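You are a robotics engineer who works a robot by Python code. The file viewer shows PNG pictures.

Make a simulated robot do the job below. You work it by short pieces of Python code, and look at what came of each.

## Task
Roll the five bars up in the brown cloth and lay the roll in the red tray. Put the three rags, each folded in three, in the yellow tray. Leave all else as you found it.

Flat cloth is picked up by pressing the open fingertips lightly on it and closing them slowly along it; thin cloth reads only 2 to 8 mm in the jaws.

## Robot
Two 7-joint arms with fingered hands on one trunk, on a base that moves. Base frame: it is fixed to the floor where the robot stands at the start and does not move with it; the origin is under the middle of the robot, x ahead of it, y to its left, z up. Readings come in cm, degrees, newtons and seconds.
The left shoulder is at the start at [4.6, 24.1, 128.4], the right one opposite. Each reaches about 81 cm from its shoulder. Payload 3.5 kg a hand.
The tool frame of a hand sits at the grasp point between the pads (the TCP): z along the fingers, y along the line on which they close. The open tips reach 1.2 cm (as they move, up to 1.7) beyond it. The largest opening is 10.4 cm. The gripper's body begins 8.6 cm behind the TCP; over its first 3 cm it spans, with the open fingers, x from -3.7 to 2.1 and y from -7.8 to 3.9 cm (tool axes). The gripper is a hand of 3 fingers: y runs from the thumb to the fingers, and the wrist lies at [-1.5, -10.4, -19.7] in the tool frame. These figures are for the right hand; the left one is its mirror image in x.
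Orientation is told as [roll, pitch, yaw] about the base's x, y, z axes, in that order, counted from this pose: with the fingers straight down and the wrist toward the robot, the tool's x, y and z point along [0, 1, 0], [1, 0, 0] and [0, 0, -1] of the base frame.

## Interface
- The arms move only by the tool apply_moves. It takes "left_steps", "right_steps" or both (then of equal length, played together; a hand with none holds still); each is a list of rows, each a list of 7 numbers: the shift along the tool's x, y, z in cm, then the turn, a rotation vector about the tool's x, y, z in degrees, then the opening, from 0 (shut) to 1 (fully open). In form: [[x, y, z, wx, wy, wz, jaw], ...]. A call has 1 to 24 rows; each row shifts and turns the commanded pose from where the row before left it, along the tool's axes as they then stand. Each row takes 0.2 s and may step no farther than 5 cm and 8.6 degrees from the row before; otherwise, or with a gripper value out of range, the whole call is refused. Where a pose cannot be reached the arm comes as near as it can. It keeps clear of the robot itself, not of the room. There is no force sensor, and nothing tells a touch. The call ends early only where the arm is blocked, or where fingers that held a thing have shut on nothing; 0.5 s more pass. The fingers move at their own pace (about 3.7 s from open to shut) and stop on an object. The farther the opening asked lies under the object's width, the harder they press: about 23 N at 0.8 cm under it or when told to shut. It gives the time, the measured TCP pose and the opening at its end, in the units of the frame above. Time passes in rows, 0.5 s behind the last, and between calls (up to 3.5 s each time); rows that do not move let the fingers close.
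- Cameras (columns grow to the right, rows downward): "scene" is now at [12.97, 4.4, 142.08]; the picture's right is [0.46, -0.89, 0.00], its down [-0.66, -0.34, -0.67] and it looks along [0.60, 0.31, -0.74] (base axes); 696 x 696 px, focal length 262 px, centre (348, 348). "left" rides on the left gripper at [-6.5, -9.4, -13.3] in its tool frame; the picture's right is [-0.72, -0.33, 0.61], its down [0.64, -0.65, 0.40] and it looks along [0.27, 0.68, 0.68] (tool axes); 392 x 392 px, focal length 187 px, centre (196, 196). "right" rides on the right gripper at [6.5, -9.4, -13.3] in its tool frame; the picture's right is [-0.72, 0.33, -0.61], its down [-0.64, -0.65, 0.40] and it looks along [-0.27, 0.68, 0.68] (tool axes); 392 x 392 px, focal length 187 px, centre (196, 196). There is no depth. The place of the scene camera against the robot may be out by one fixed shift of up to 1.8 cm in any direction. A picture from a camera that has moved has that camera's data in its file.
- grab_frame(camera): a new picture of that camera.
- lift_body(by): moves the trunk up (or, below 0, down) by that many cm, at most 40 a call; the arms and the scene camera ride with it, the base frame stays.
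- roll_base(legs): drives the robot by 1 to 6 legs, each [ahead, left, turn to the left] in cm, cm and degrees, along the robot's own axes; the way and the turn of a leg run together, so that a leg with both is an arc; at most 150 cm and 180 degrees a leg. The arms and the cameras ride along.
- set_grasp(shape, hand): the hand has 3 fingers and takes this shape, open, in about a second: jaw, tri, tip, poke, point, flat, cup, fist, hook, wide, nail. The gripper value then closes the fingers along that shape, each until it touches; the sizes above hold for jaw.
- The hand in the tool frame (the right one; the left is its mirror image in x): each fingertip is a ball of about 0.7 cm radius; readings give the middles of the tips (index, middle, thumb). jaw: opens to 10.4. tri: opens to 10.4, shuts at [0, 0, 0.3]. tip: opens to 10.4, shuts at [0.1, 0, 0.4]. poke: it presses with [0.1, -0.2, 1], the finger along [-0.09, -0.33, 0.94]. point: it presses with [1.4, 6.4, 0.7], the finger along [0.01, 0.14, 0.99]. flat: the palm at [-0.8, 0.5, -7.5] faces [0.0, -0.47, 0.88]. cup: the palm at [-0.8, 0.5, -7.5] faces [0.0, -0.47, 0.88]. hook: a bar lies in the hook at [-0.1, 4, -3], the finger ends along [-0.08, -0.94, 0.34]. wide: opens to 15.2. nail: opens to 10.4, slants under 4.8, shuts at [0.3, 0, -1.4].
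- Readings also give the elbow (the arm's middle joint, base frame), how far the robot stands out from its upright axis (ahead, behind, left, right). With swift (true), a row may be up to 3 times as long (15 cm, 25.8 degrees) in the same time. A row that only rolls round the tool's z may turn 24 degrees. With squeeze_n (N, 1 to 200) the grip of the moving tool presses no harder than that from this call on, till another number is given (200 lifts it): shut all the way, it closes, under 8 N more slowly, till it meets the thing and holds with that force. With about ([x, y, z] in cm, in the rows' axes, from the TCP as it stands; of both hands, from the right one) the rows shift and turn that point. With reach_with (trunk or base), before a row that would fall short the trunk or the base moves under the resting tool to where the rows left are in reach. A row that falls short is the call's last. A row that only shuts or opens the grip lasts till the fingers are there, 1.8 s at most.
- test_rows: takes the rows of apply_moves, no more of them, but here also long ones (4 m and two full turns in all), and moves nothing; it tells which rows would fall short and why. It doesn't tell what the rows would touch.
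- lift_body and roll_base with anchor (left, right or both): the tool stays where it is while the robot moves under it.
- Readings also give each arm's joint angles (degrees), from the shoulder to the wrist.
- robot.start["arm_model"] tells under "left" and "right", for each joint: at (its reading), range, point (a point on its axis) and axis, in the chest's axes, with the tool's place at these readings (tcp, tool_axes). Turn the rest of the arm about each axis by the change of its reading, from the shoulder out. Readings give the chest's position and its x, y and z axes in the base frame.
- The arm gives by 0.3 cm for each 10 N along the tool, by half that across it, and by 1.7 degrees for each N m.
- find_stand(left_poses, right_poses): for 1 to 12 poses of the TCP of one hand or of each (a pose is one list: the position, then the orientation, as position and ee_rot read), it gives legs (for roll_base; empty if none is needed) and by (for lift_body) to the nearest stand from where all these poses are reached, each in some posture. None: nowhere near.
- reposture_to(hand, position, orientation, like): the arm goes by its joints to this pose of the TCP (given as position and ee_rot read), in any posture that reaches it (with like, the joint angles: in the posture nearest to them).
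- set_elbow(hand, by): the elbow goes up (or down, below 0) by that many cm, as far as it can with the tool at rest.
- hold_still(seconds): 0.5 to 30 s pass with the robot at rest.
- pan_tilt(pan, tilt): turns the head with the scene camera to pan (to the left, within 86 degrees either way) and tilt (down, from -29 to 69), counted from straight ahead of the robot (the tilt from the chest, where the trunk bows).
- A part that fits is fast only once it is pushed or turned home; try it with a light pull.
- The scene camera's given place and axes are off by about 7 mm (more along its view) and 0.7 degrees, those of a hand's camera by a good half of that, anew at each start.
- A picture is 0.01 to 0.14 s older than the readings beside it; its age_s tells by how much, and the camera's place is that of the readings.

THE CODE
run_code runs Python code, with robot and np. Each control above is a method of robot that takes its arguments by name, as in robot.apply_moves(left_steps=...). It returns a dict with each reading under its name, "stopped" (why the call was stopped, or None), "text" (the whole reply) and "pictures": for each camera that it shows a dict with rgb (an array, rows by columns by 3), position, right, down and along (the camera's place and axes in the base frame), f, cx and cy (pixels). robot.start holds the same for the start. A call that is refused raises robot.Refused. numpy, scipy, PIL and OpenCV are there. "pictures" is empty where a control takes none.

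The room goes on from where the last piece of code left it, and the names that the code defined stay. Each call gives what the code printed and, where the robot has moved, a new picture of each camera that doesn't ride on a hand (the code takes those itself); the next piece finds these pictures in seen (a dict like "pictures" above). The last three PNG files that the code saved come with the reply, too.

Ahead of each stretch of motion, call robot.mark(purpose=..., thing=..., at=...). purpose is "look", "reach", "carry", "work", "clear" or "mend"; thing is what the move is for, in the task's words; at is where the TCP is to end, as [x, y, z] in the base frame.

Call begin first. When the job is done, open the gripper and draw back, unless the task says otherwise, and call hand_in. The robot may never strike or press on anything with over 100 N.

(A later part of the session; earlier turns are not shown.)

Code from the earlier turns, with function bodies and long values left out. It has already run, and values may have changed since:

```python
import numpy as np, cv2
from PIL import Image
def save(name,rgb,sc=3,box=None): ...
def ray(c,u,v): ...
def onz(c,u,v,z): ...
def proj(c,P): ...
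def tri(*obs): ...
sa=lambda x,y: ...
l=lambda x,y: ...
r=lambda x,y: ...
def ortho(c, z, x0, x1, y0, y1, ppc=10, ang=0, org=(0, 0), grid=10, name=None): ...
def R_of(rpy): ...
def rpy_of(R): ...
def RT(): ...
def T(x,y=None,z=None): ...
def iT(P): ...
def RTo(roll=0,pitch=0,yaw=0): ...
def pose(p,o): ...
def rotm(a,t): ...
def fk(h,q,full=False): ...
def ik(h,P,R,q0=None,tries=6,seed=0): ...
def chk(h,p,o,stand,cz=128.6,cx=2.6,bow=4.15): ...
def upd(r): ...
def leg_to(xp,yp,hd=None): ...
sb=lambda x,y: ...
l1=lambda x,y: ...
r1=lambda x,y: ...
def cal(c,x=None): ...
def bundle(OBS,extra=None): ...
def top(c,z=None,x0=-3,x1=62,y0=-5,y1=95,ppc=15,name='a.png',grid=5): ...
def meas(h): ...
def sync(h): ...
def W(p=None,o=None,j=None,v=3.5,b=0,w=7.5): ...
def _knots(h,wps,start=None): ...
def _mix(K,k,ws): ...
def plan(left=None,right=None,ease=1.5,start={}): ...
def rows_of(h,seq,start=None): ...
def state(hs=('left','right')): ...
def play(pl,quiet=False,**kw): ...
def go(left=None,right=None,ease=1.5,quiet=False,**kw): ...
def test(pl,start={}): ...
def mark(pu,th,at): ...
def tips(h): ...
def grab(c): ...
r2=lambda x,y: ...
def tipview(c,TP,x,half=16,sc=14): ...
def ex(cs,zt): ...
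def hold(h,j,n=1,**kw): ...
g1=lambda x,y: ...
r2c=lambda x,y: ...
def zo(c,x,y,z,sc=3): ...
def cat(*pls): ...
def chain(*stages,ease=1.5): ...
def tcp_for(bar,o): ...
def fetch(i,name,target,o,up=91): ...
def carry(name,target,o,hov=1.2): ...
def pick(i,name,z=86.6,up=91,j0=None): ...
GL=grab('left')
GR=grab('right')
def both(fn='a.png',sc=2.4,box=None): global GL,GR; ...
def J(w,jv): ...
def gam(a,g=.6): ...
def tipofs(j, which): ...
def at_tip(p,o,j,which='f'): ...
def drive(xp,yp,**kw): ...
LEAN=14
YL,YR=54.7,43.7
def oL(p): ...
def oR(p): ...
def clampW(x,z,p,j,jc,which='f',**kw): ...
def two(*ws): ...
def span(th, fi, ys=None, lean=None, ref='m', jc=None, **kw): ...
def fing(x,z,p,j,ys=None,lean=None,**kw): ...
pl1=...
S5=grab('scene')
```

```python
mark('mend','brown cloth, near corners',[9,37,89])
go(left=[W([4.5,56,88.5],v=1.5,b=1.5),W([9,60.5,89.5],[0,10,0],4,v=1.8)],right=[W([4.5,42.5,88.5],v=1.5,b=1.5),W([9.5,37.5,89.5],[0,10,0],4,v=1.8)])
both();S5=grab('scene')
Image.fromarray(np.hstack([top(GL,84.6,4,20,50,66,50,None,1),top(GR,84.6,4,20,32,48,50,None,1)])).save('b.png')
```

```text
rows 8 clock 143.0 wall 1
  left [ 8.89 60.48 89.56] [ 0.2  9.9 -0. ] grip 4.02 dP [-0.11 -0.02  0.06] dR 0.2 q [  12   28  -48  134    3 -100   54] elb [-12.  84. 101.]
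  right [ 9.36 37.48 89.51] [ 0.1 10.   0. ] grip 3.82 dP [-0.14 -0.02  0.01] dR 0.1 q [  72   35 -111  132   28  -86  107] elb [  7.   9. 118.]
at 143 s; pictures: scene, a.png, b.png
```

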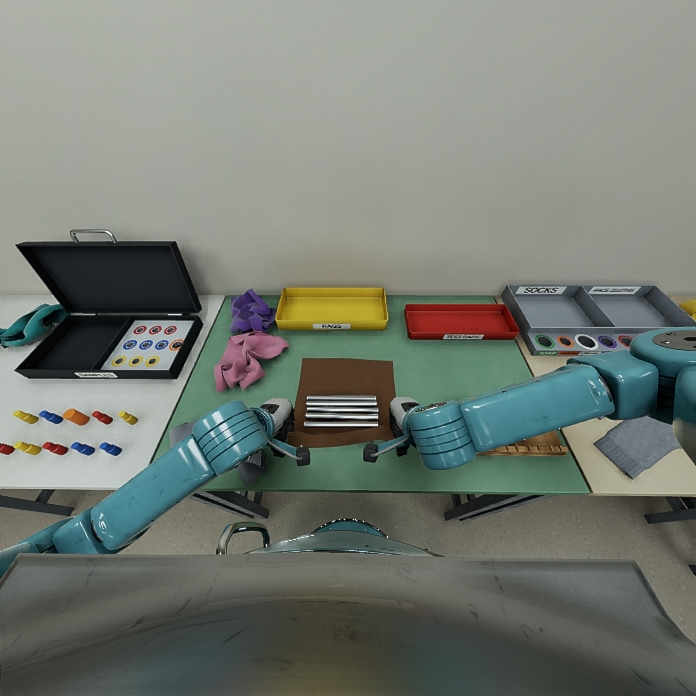

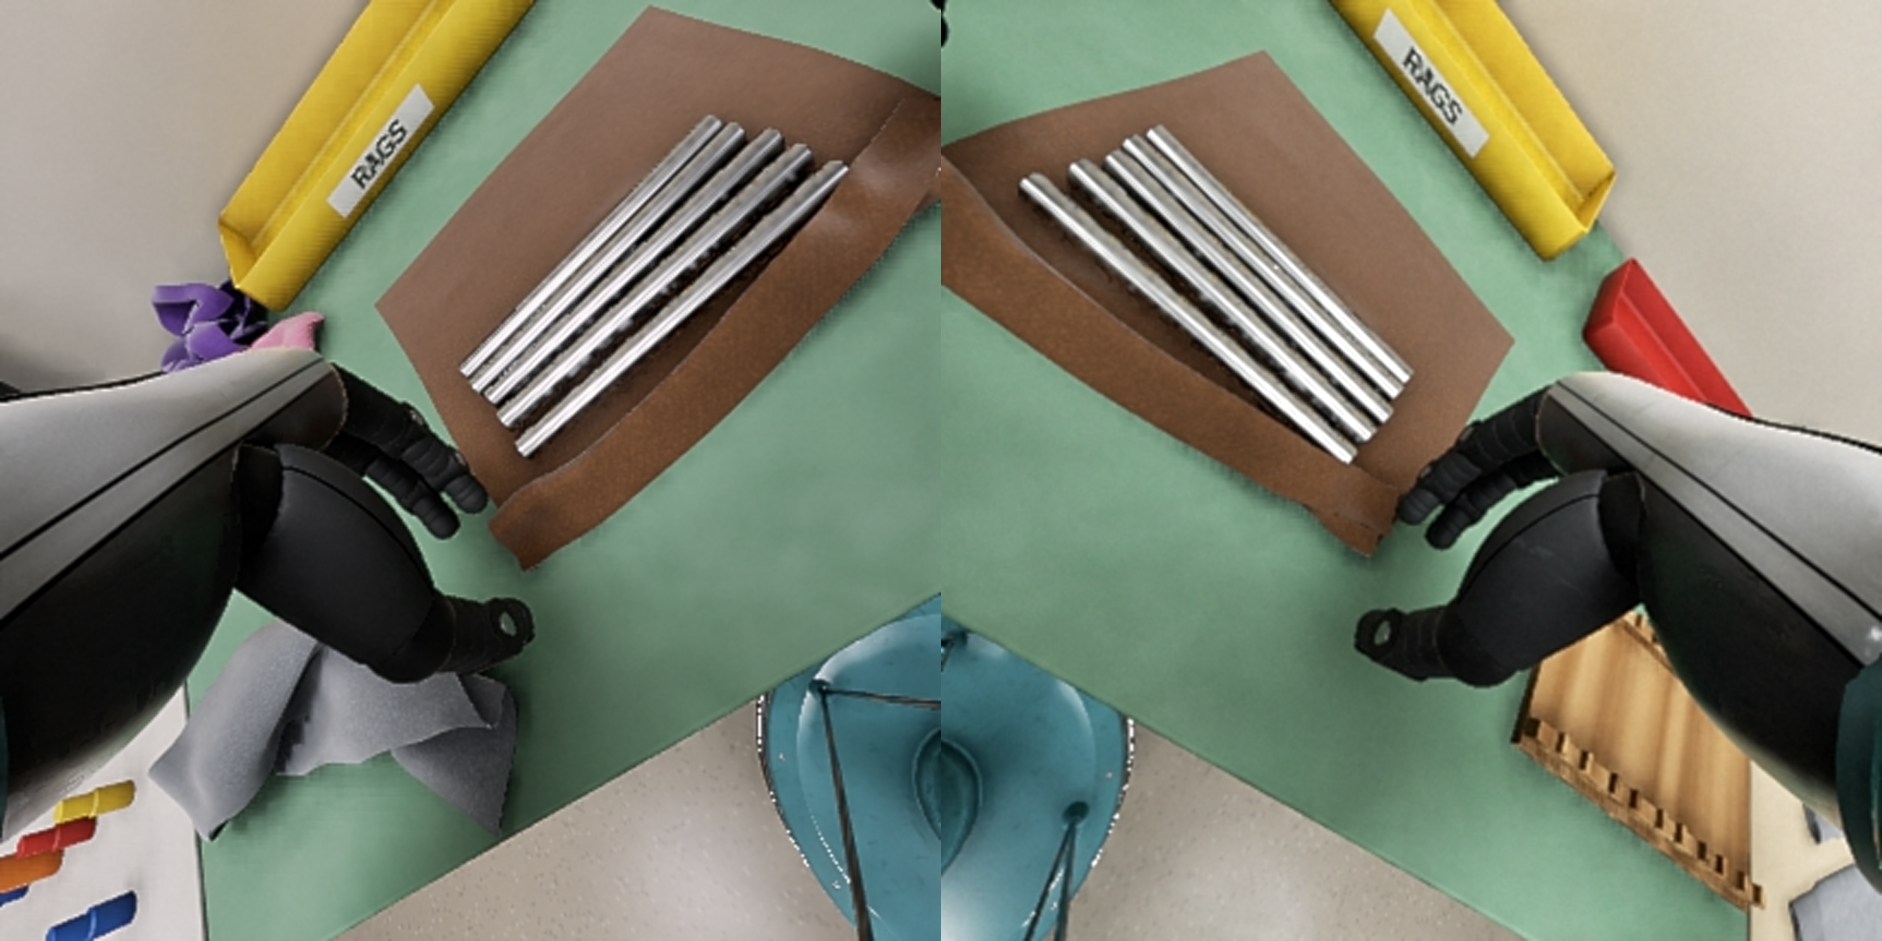

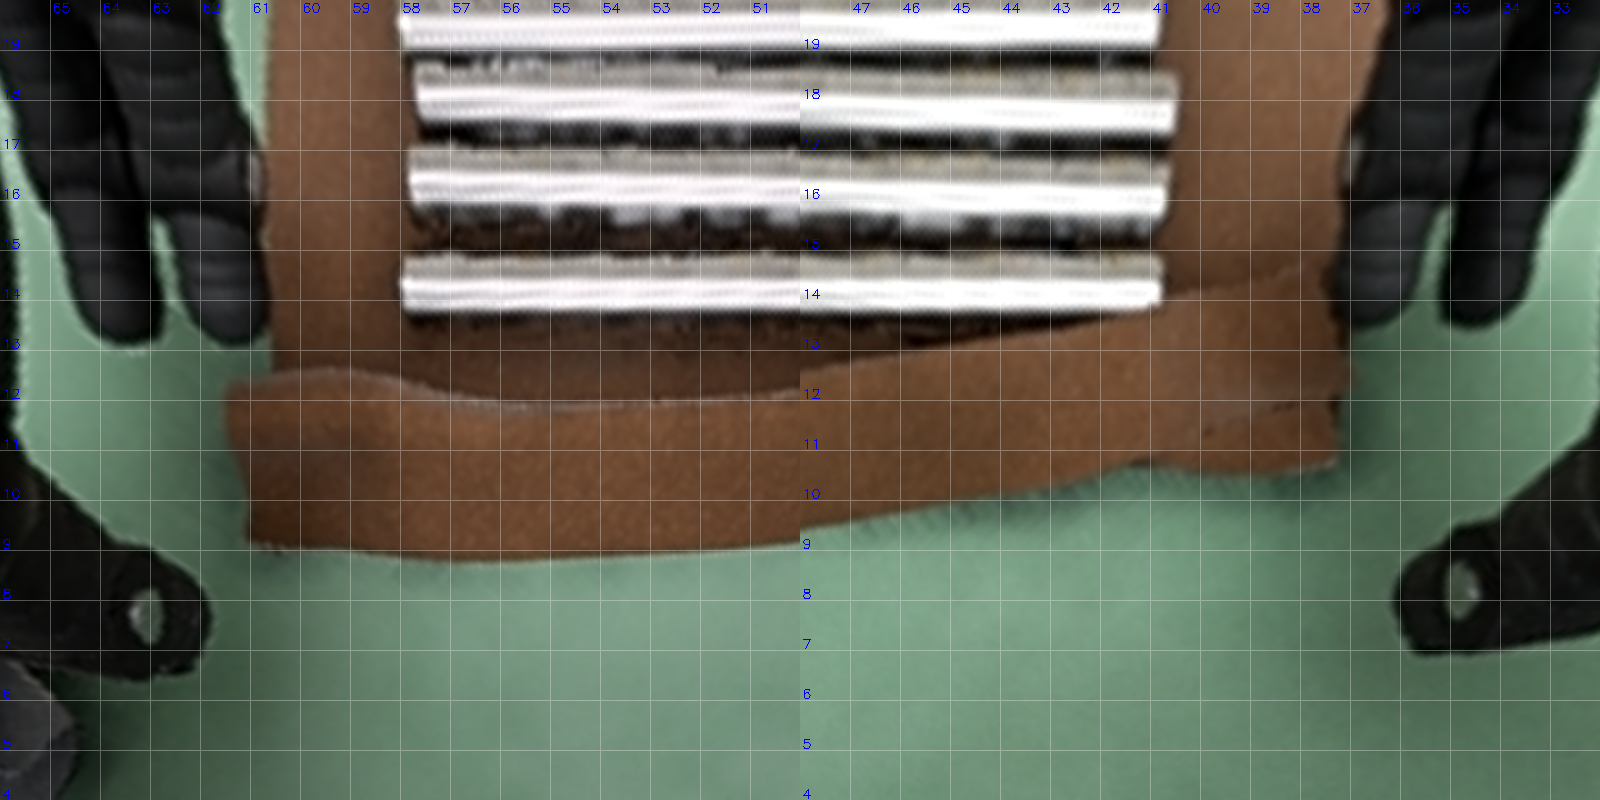

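```python
GS=grab('scene')
save('s.png',GS['rgb'],2)
both('a.png')
state()
```

```text
  left [ 8.89 60.48 89.56] [ 0.2  9.9 -0. ] grip 4.02 dP [-0.11 -0.02  0.06] dR 0.2 q [  12   28  -48  134    3 -100   54] elb [-12.  84. 101.]
  right [ 9.36 37.48 89.51] [ 0.1 10.   0. ] grip 3.82 dP [-0.14 -0.02  0.01] dR 0.1 q [  72   35 -111  132   28  -86  107] elb [  7.   9. 118.]
at 143 s; pictures: s.png, a.png
```

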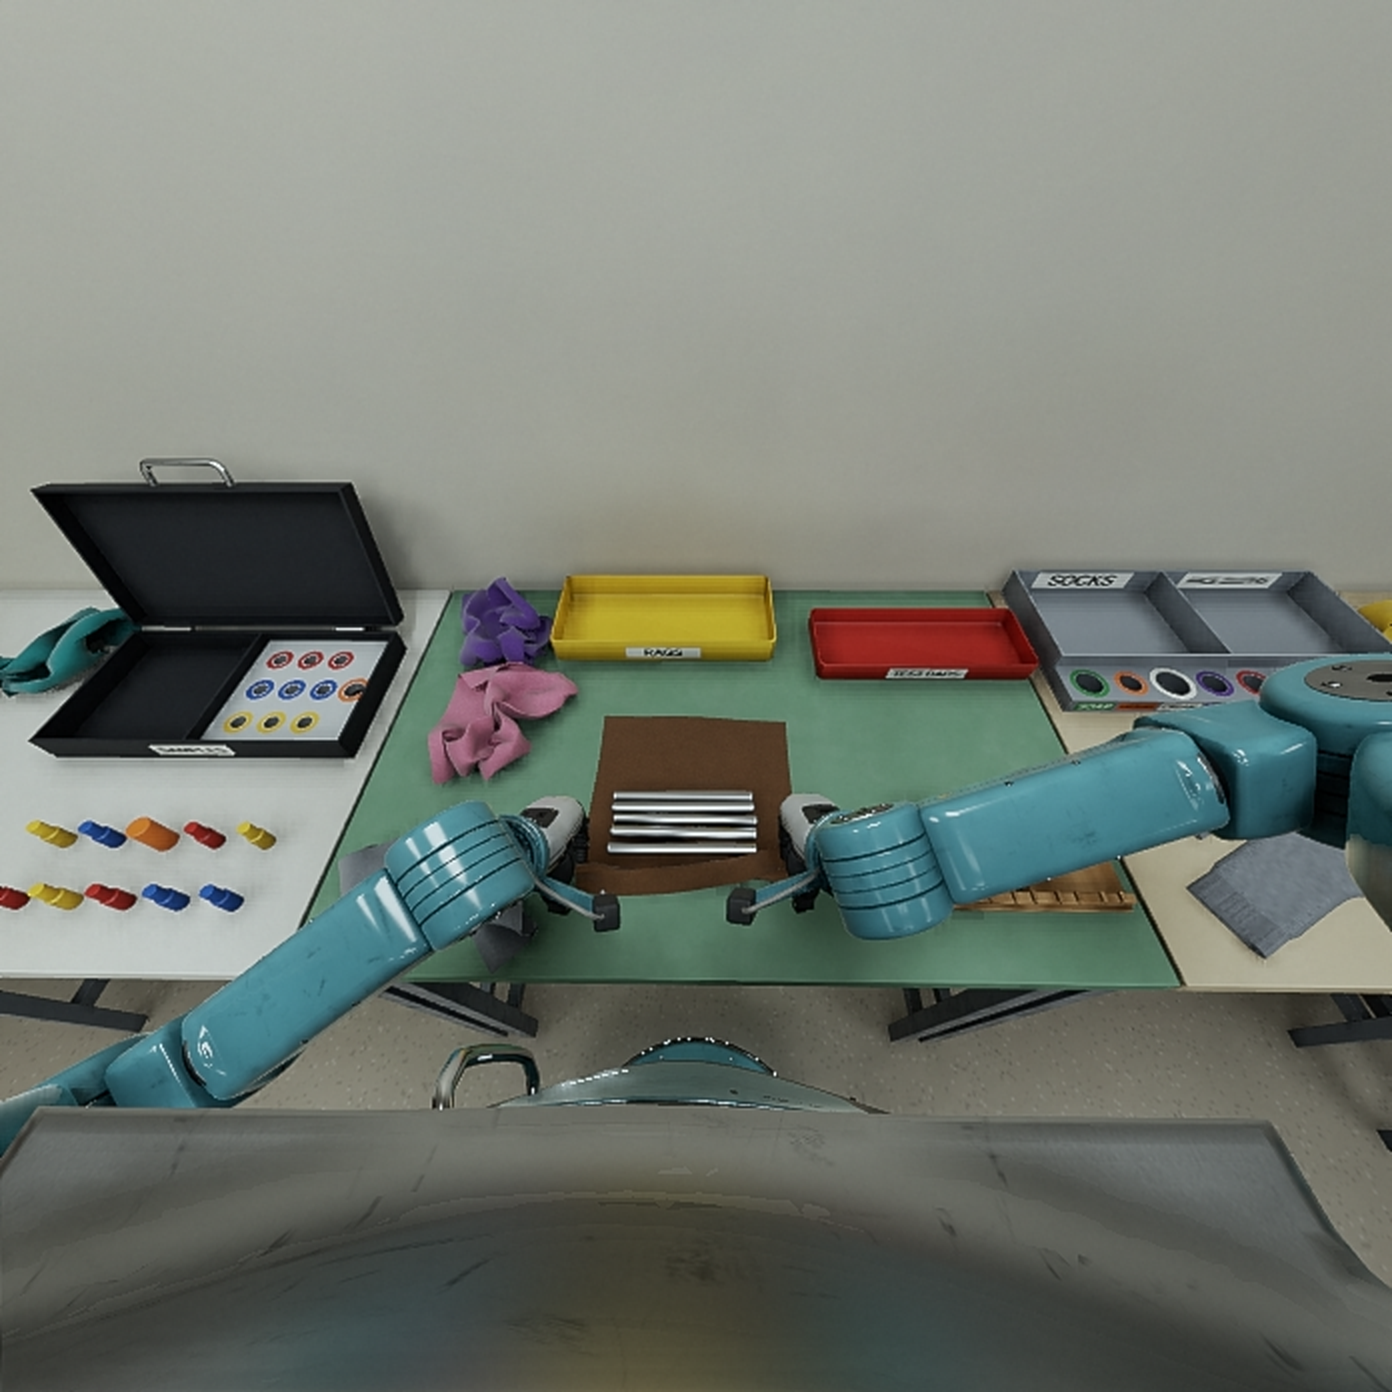

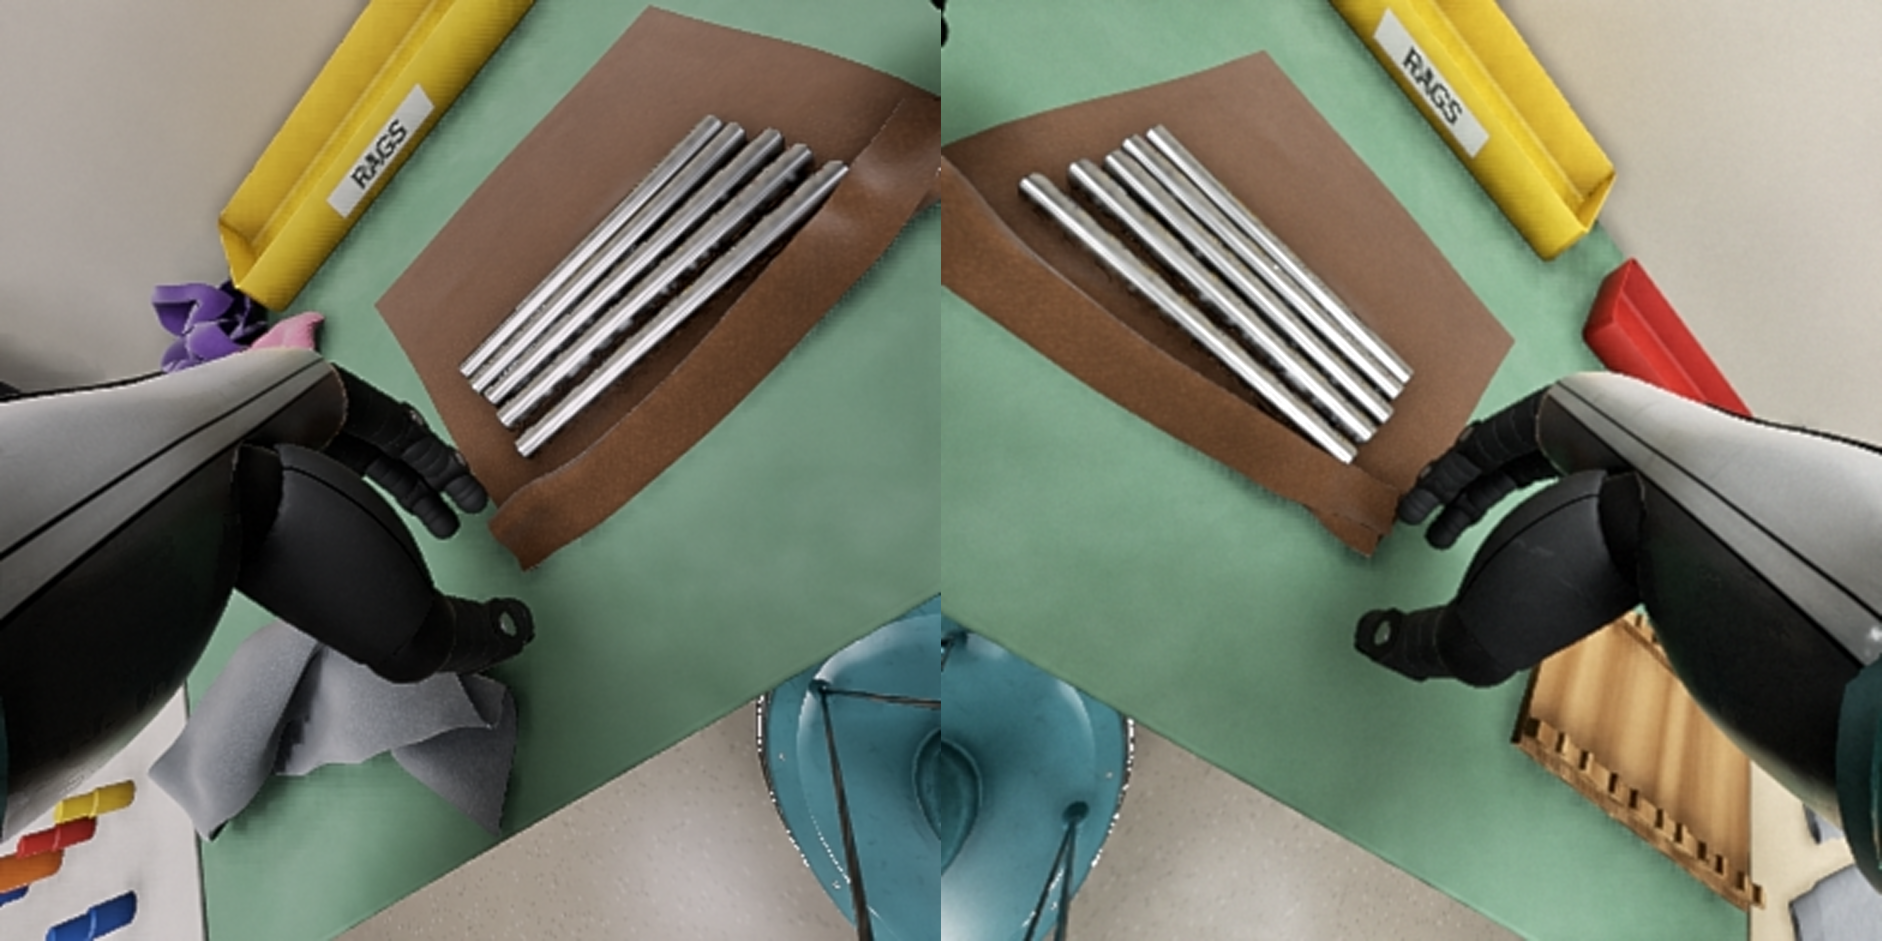

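```python
import cv2
def crop(c,x0,y0,x1,y1,sc,g=0.7):
    a=c['rgb'][y0:y1,x0:x1]
    return gam(cv2.resize(a,None,fx=sc,fy=sc,interpolation=cv2.INTER_CUBIC),g)
from PIL import Image
def sv(n,a): Image.fromarray(np.ascontiguousarray(a).astype(np.uint8)).save(n)
sv('a.png',crop(GL,190,20,392,250,6))
sv('b.png',crop(GR,0,40,210,245,6))
sv('c.png',crop(GS,275,345,410,460,10))
print(iT(cal(GL)['position']),iT(cal(GR)['position']),iT(cal(GS)['position']))
```

```text
[  2.15714797  54.10341647 103.53749947] [  2.4982202   44.40344842 103.99997629] [ -9.06866644  46.76817558 142.95740545]
at 143 s; pictures: a.png, b.png, c.png
```

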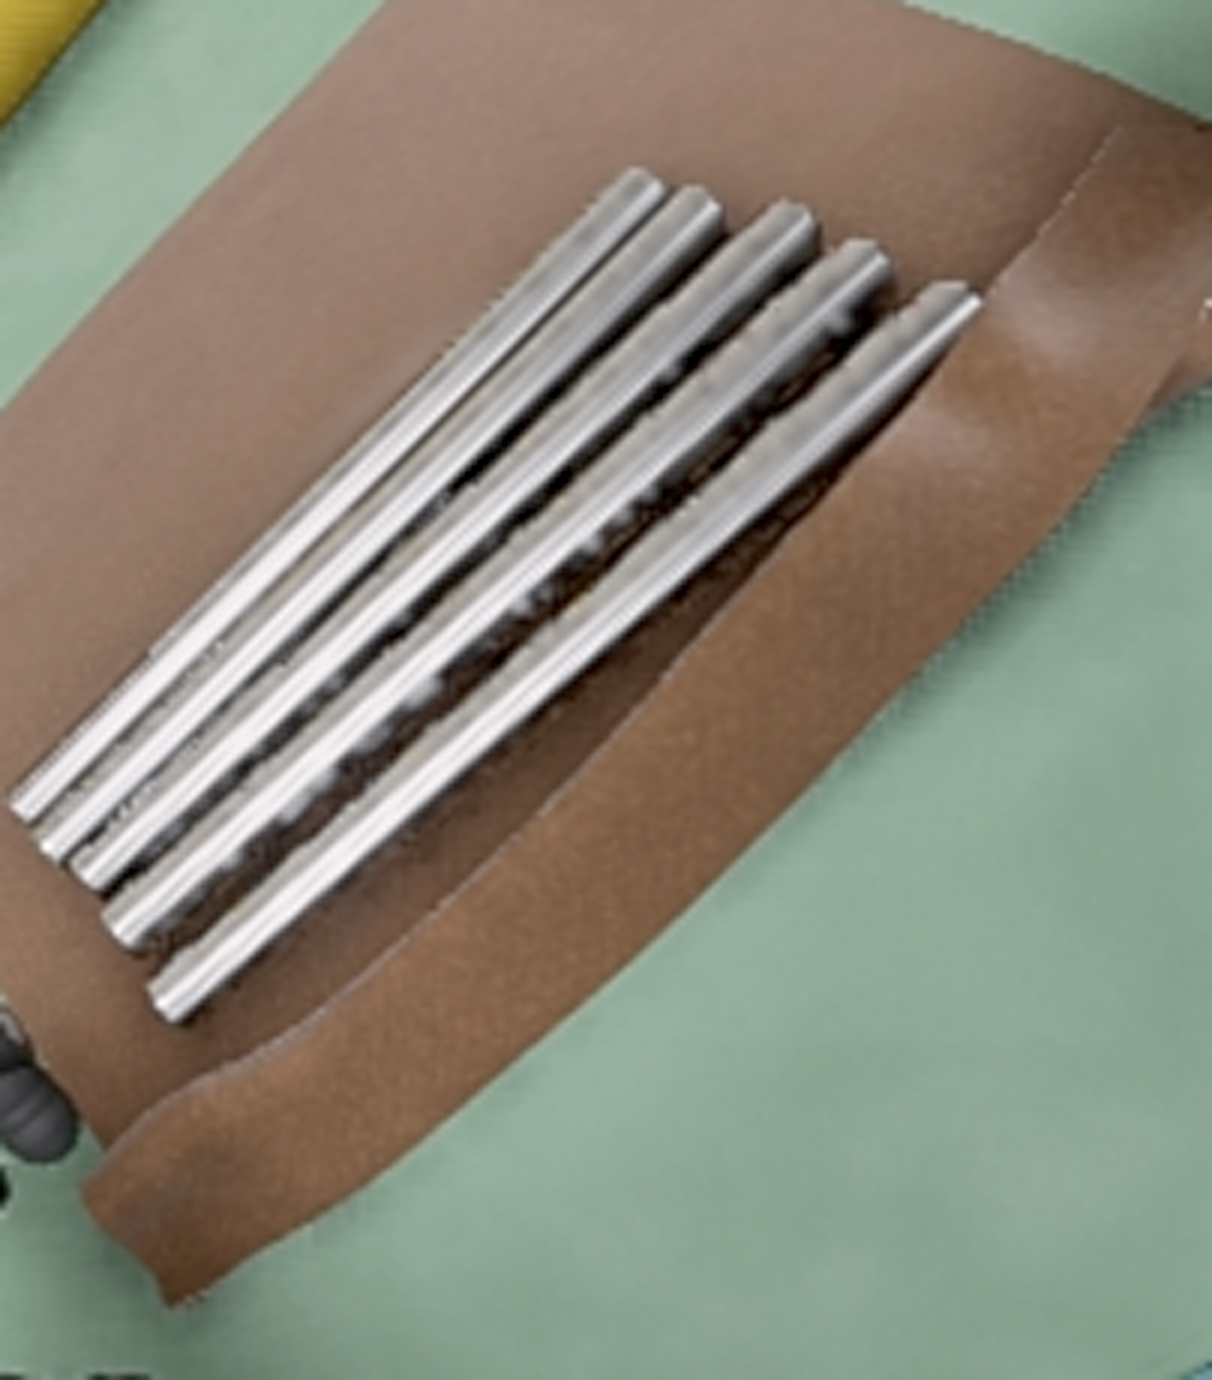

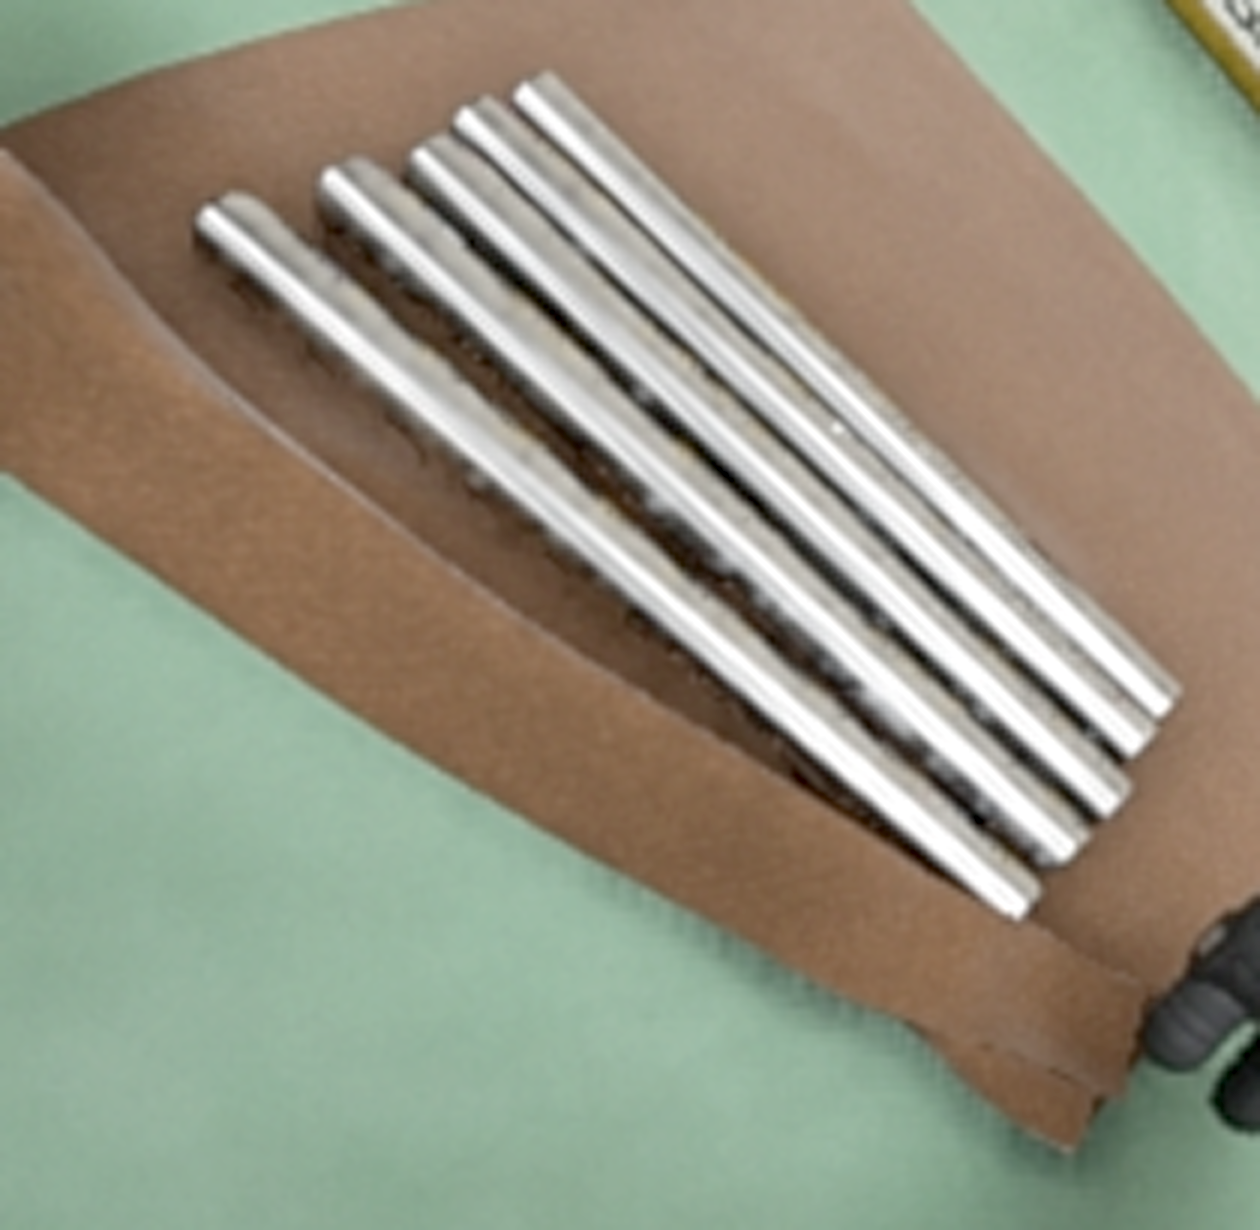

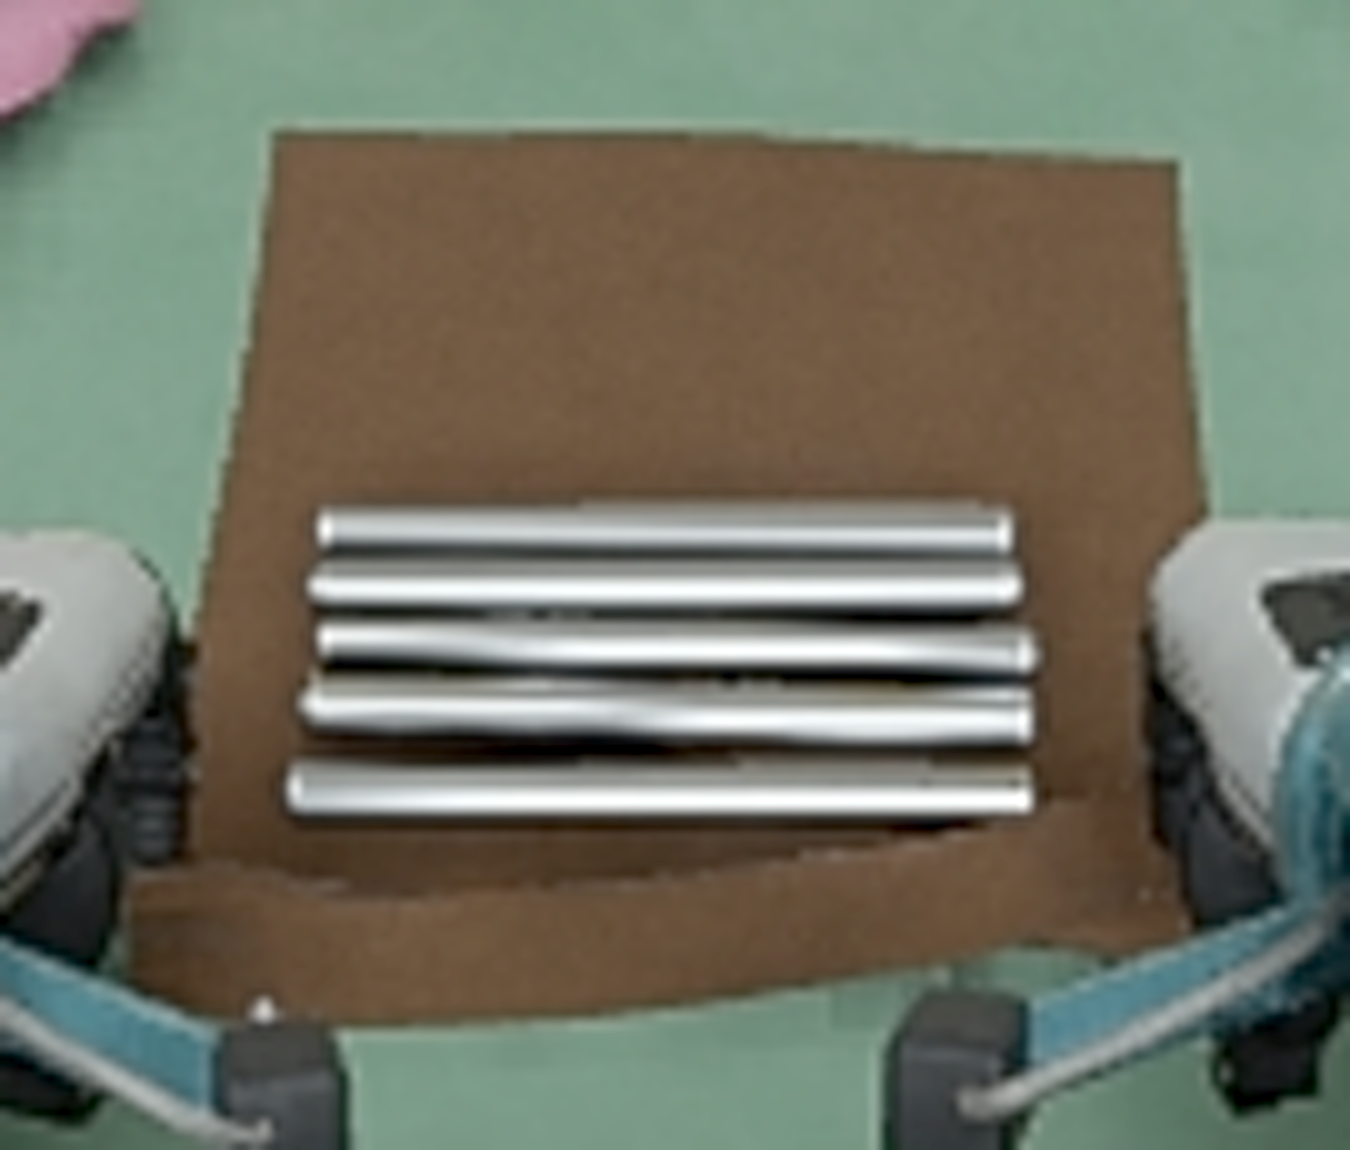

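```python
cl,cr,cs=cal(GL),cal(GR),cal(GS)
def pl_(x,y): return (cl,190+(x+.5)/6-.5,20+(y+.5)/6-.5)
def pr_(x,y): return (cr,0+(x+.5)/6-.5,40+(y+.5)/6-.5)
def ps_(x,y): return (cs,275+(x+.5)/10-.5,345+(y+.5)/10-.5)
def tt(n,*o):
    r=tri(*o)
    print(n,r)
tt('bar end',pl_(960,295),pr_(1025,895))
print(iT(tri(pl_(960,295),pr_(1025,895))[0]) if isinstance(tri(pl_(960,295),pr_(1025,895)),tuple) else iT(tri(pl_(960,295),pr_(1025,895))))
def t3(n,*o):
    r=tri(*o); P=r[0] if isinstance(r,tuple) else r
    print(n,np.round(iT(P),2), r[1] if isinstance(r,tuple) else '')
t3('R front',pl_(1120,128),pr_(1150,985))
t3('R notch',pl_(1150,400),pr_(915,1025))
t3('R notch s',pl_(1150,400),pr_(915,1025),ps_(1030,947))
t3('L front',pl_(80,1195),ps_(128,875))
t3('L front bump',pl_(190,1088),ps_(215,860))
t3('bar L end',pl_(172,1000),pr_(215,215))
t3('bar L end s',pl_(172,1000),ps_(295,788))
```

```text
bar end (array([57.01, 44.37, 85.34]), [0.02, 0.02])
[13.98667026 41.17336584 85.34      ]
R front [14.74 37.79 84.71] [0.02, 0.02]
R notch [10.68 41.33 85.  ] [0.06, 0.06]
R notch s [10.74 41.24 84.86] [0.07, 0.08, 0.06]
L front [12.22 61.48 84.66] [0.01, 0.01]
L front bump [12.68 59.04 84.35] [0.57, 0.57]
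bar L end [13.65 57.48 85.51] [0.05, 0.05]
bar L end s [14.28 57.8  84.65] [0.14, 0.14]
at 143 s; pictures: none, as the robot has not moved
```

```python
print(at_tip([12.9,49.75,85.55],[0,5,0],8,'f'))
import dis
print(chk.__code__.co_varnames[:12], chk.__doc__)
for h,p,o in [('left',[32,58.2,85.2],[0,-3.5,-90]),('right',[31.6,39,85.2],[0,-3.5,90]),('left',[19.5,55.5,86.8],[45,0,-90]),('right',[19.5,41.7,86.8],[-45,0,90]),('left',[32,58.2,85.2],[-25,-3.5,-90]),('right',[31.6,39,85.2],[25,-3.5,90])]:
    print(h,p,o,chk(h,p,o,(-22.1,48.4)))
top(GS,84.05,x0=5,x1=40,y0=30,y1=68,ppc=30,name='a.png',grid=5);
top(GL,84.05,x0=5,x1=40,y0=30,y1=68,ppc=30,name='b.png',grid=5);
top(GR,84.05,x0=5,x1=40,y0=30,y1=68,ppc=30,name='c.png',grid=5);
```

```text
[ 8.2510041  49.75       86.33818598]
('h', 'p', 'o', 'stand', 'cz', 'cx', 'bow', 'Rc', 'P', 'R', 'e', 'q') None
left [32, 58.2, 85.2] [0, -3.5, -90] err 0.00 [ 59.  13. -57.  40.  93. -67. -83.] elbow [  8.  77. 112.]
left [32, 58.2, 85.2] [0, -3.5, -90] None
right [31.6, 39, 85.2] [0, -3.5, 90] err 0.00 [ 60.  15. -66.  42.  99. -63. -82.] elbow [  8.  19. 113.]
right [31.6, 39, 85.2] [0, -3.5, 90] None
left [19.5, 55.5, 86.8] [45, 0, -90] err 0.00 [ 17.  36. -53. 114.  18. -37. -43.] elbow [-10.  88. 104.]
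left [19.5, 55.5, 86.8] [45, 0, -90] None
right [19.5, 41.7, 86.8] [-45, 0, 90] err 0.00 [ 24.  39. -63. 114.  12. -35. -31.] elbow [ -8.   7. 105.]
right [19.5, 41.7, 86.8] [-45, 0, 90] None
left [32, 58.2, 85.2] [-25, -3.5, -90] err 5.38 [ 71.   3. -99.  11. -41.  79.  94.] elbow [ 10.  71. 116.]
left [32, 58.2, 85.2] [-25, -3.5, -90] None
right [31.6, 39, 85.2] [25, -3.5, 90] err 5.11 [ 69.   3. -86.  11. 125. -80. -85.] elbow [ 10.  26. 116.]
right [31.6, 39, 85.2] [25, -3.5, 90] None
at 143 s; pictures: a.png, b.png, c.png
```

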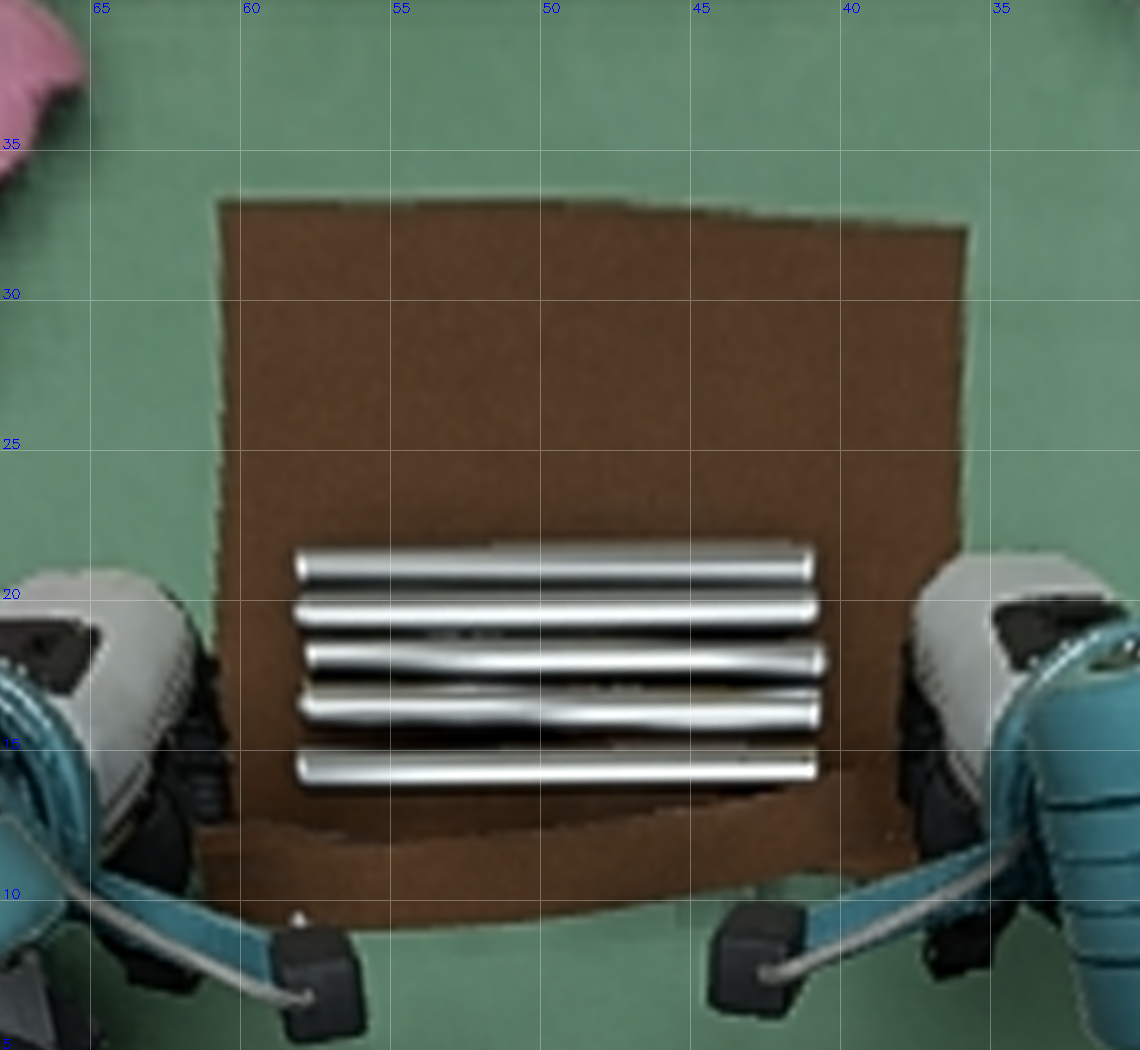

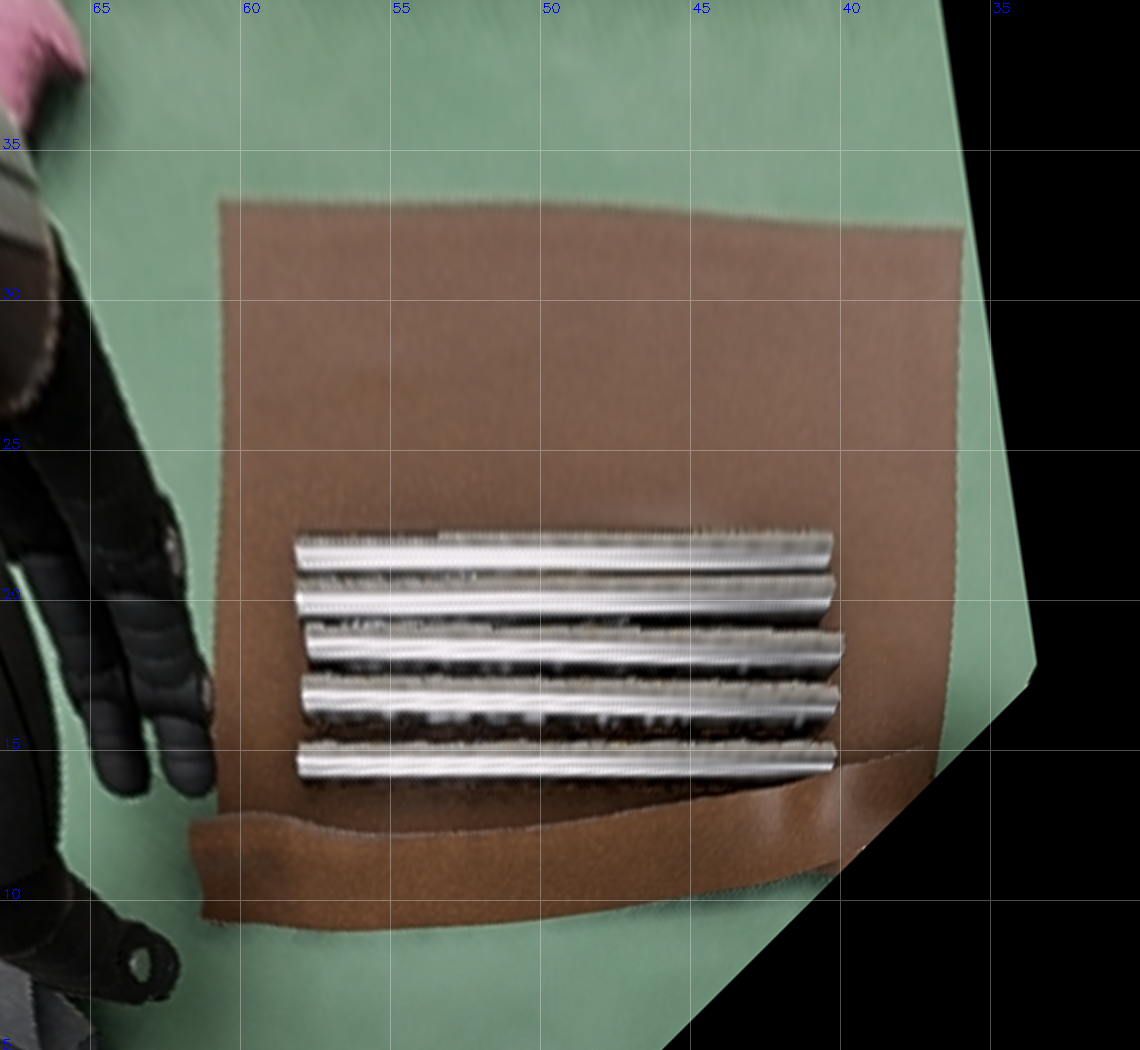

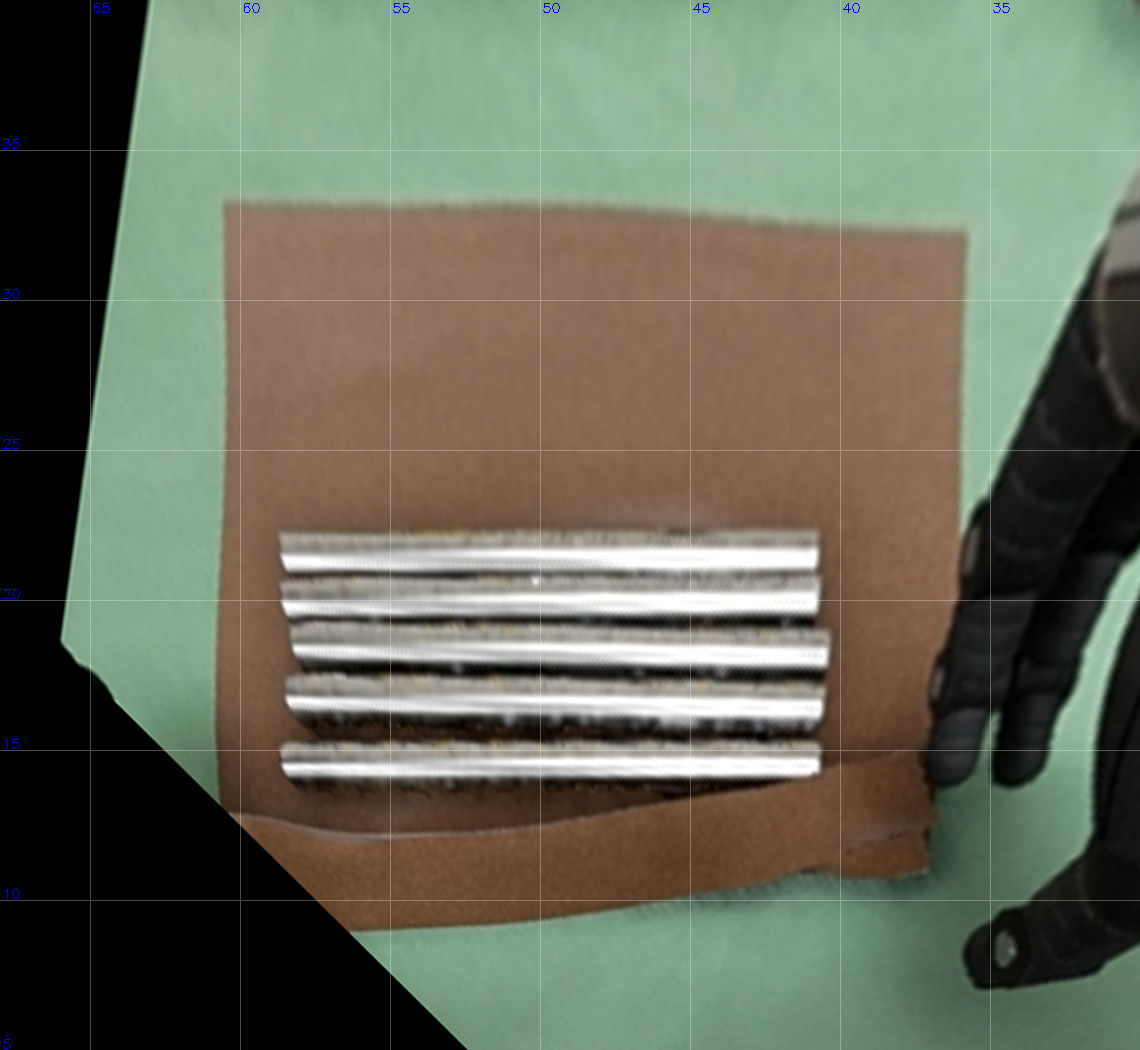

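```python
def fL(x,z,**kw): return W(at_tip([x,49.75,z],[0,5,0],8,'f'),[0,5,0],8,**kw)
Lw=[fL(12.4,87.3,b=1.0),fL(12.85,85.6,v=1.4),fL(13.6,85.2,v=0.9),fL(14.4,85.08,v=1.0),fL(18.4,85.08,v=1.0),fL(18.2,87.6,v=2,b=1.0),W([31.3,57.4,88.3],[0,-3.5,-90],4)]
Rw=[W([16,33,92],[0,5,35],4,b=1),W([18,33.6,91.7],[0,4,44],4,b=.5),W([19,34,91.5],[0,3,49],4,b=.3),W([20,34.3,91.3],[0,3,53],4,b=.3),W([24,35.6,90.5],[0,1,68],4,b=.5),W([25.5,36.2,90.1],[0,0,73],4,b=.5),W([30.5,39.1,88.3],[0,-3.5,90],4)]
pl=plan(left=Lw,right=Rw)
print(test(pl))
mark('work','five bars',at_tip([18.4,49.75,85.08],[0,5,0],8,'f'))
go(left=Lw[:5],right=Rw[:5])
mark('reach','brown cloth',[31.3,57.4,88.3])
go(left=Lw[5:],right=Rw[5:])
both('a.png')
GS=grab('scene'); top(GS,84.05,x0=5,x1=40,y0=30,y1=68,ppc=30,name='b.png',grid=5);
```

```text
29 rows: every row is in reach
left fingertips at the last pose, as now bent (base frame): [[68.8, 62.2, 88.1], [70.4, 62.7, 88.1], [67.8, 67.6, 88.0]]
right fingertips at the last pose, as now bent (base frame): [[71.9, 49.6, 88.1], [73.5, 50.2, 88.1], [74.1, 44.6, 87.8]]
None
rows 16 clock 146.7 wall 6
  left [13.68 49.74 85.9 ] [0.3 4.9 0.1] grip 7.84 dP [-0.07 -0.01  0.03] dR 0.3 q [ 19  10 -58 110  -9 -93  58] elb [ -8.  75. 100.]
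  right [23.91 35.61 90.55] [ 0.2  1.  68.1] grip 3.82 dP [-0.09  0.01  0.05] dR 0.2 q [  98   35 -132   96  107  -15  -24] elb [  9.   9. 128.]
rows 15 clock 150.2 wall 5
  left [31.24 57.48 88.36] [ -0.   -3.7 -89.9] grip 4.06 dP [-0.06  0.08  0.06] dR 0.2 q [ 56  17 -53  52  87 -70 -74] elb [  7.  79. 112.]
  right [30.28 39.1  88.3 ] [ 0.1 -3.6 90.2] grip 3.82 dP [-0.22  0.   -0.  ] dR 0.2 q [  75   24 -100   57  128  -49  -79] elb [ 10.  15. 119.]
at 150 s; pictures: scene, a.png, b.png
```

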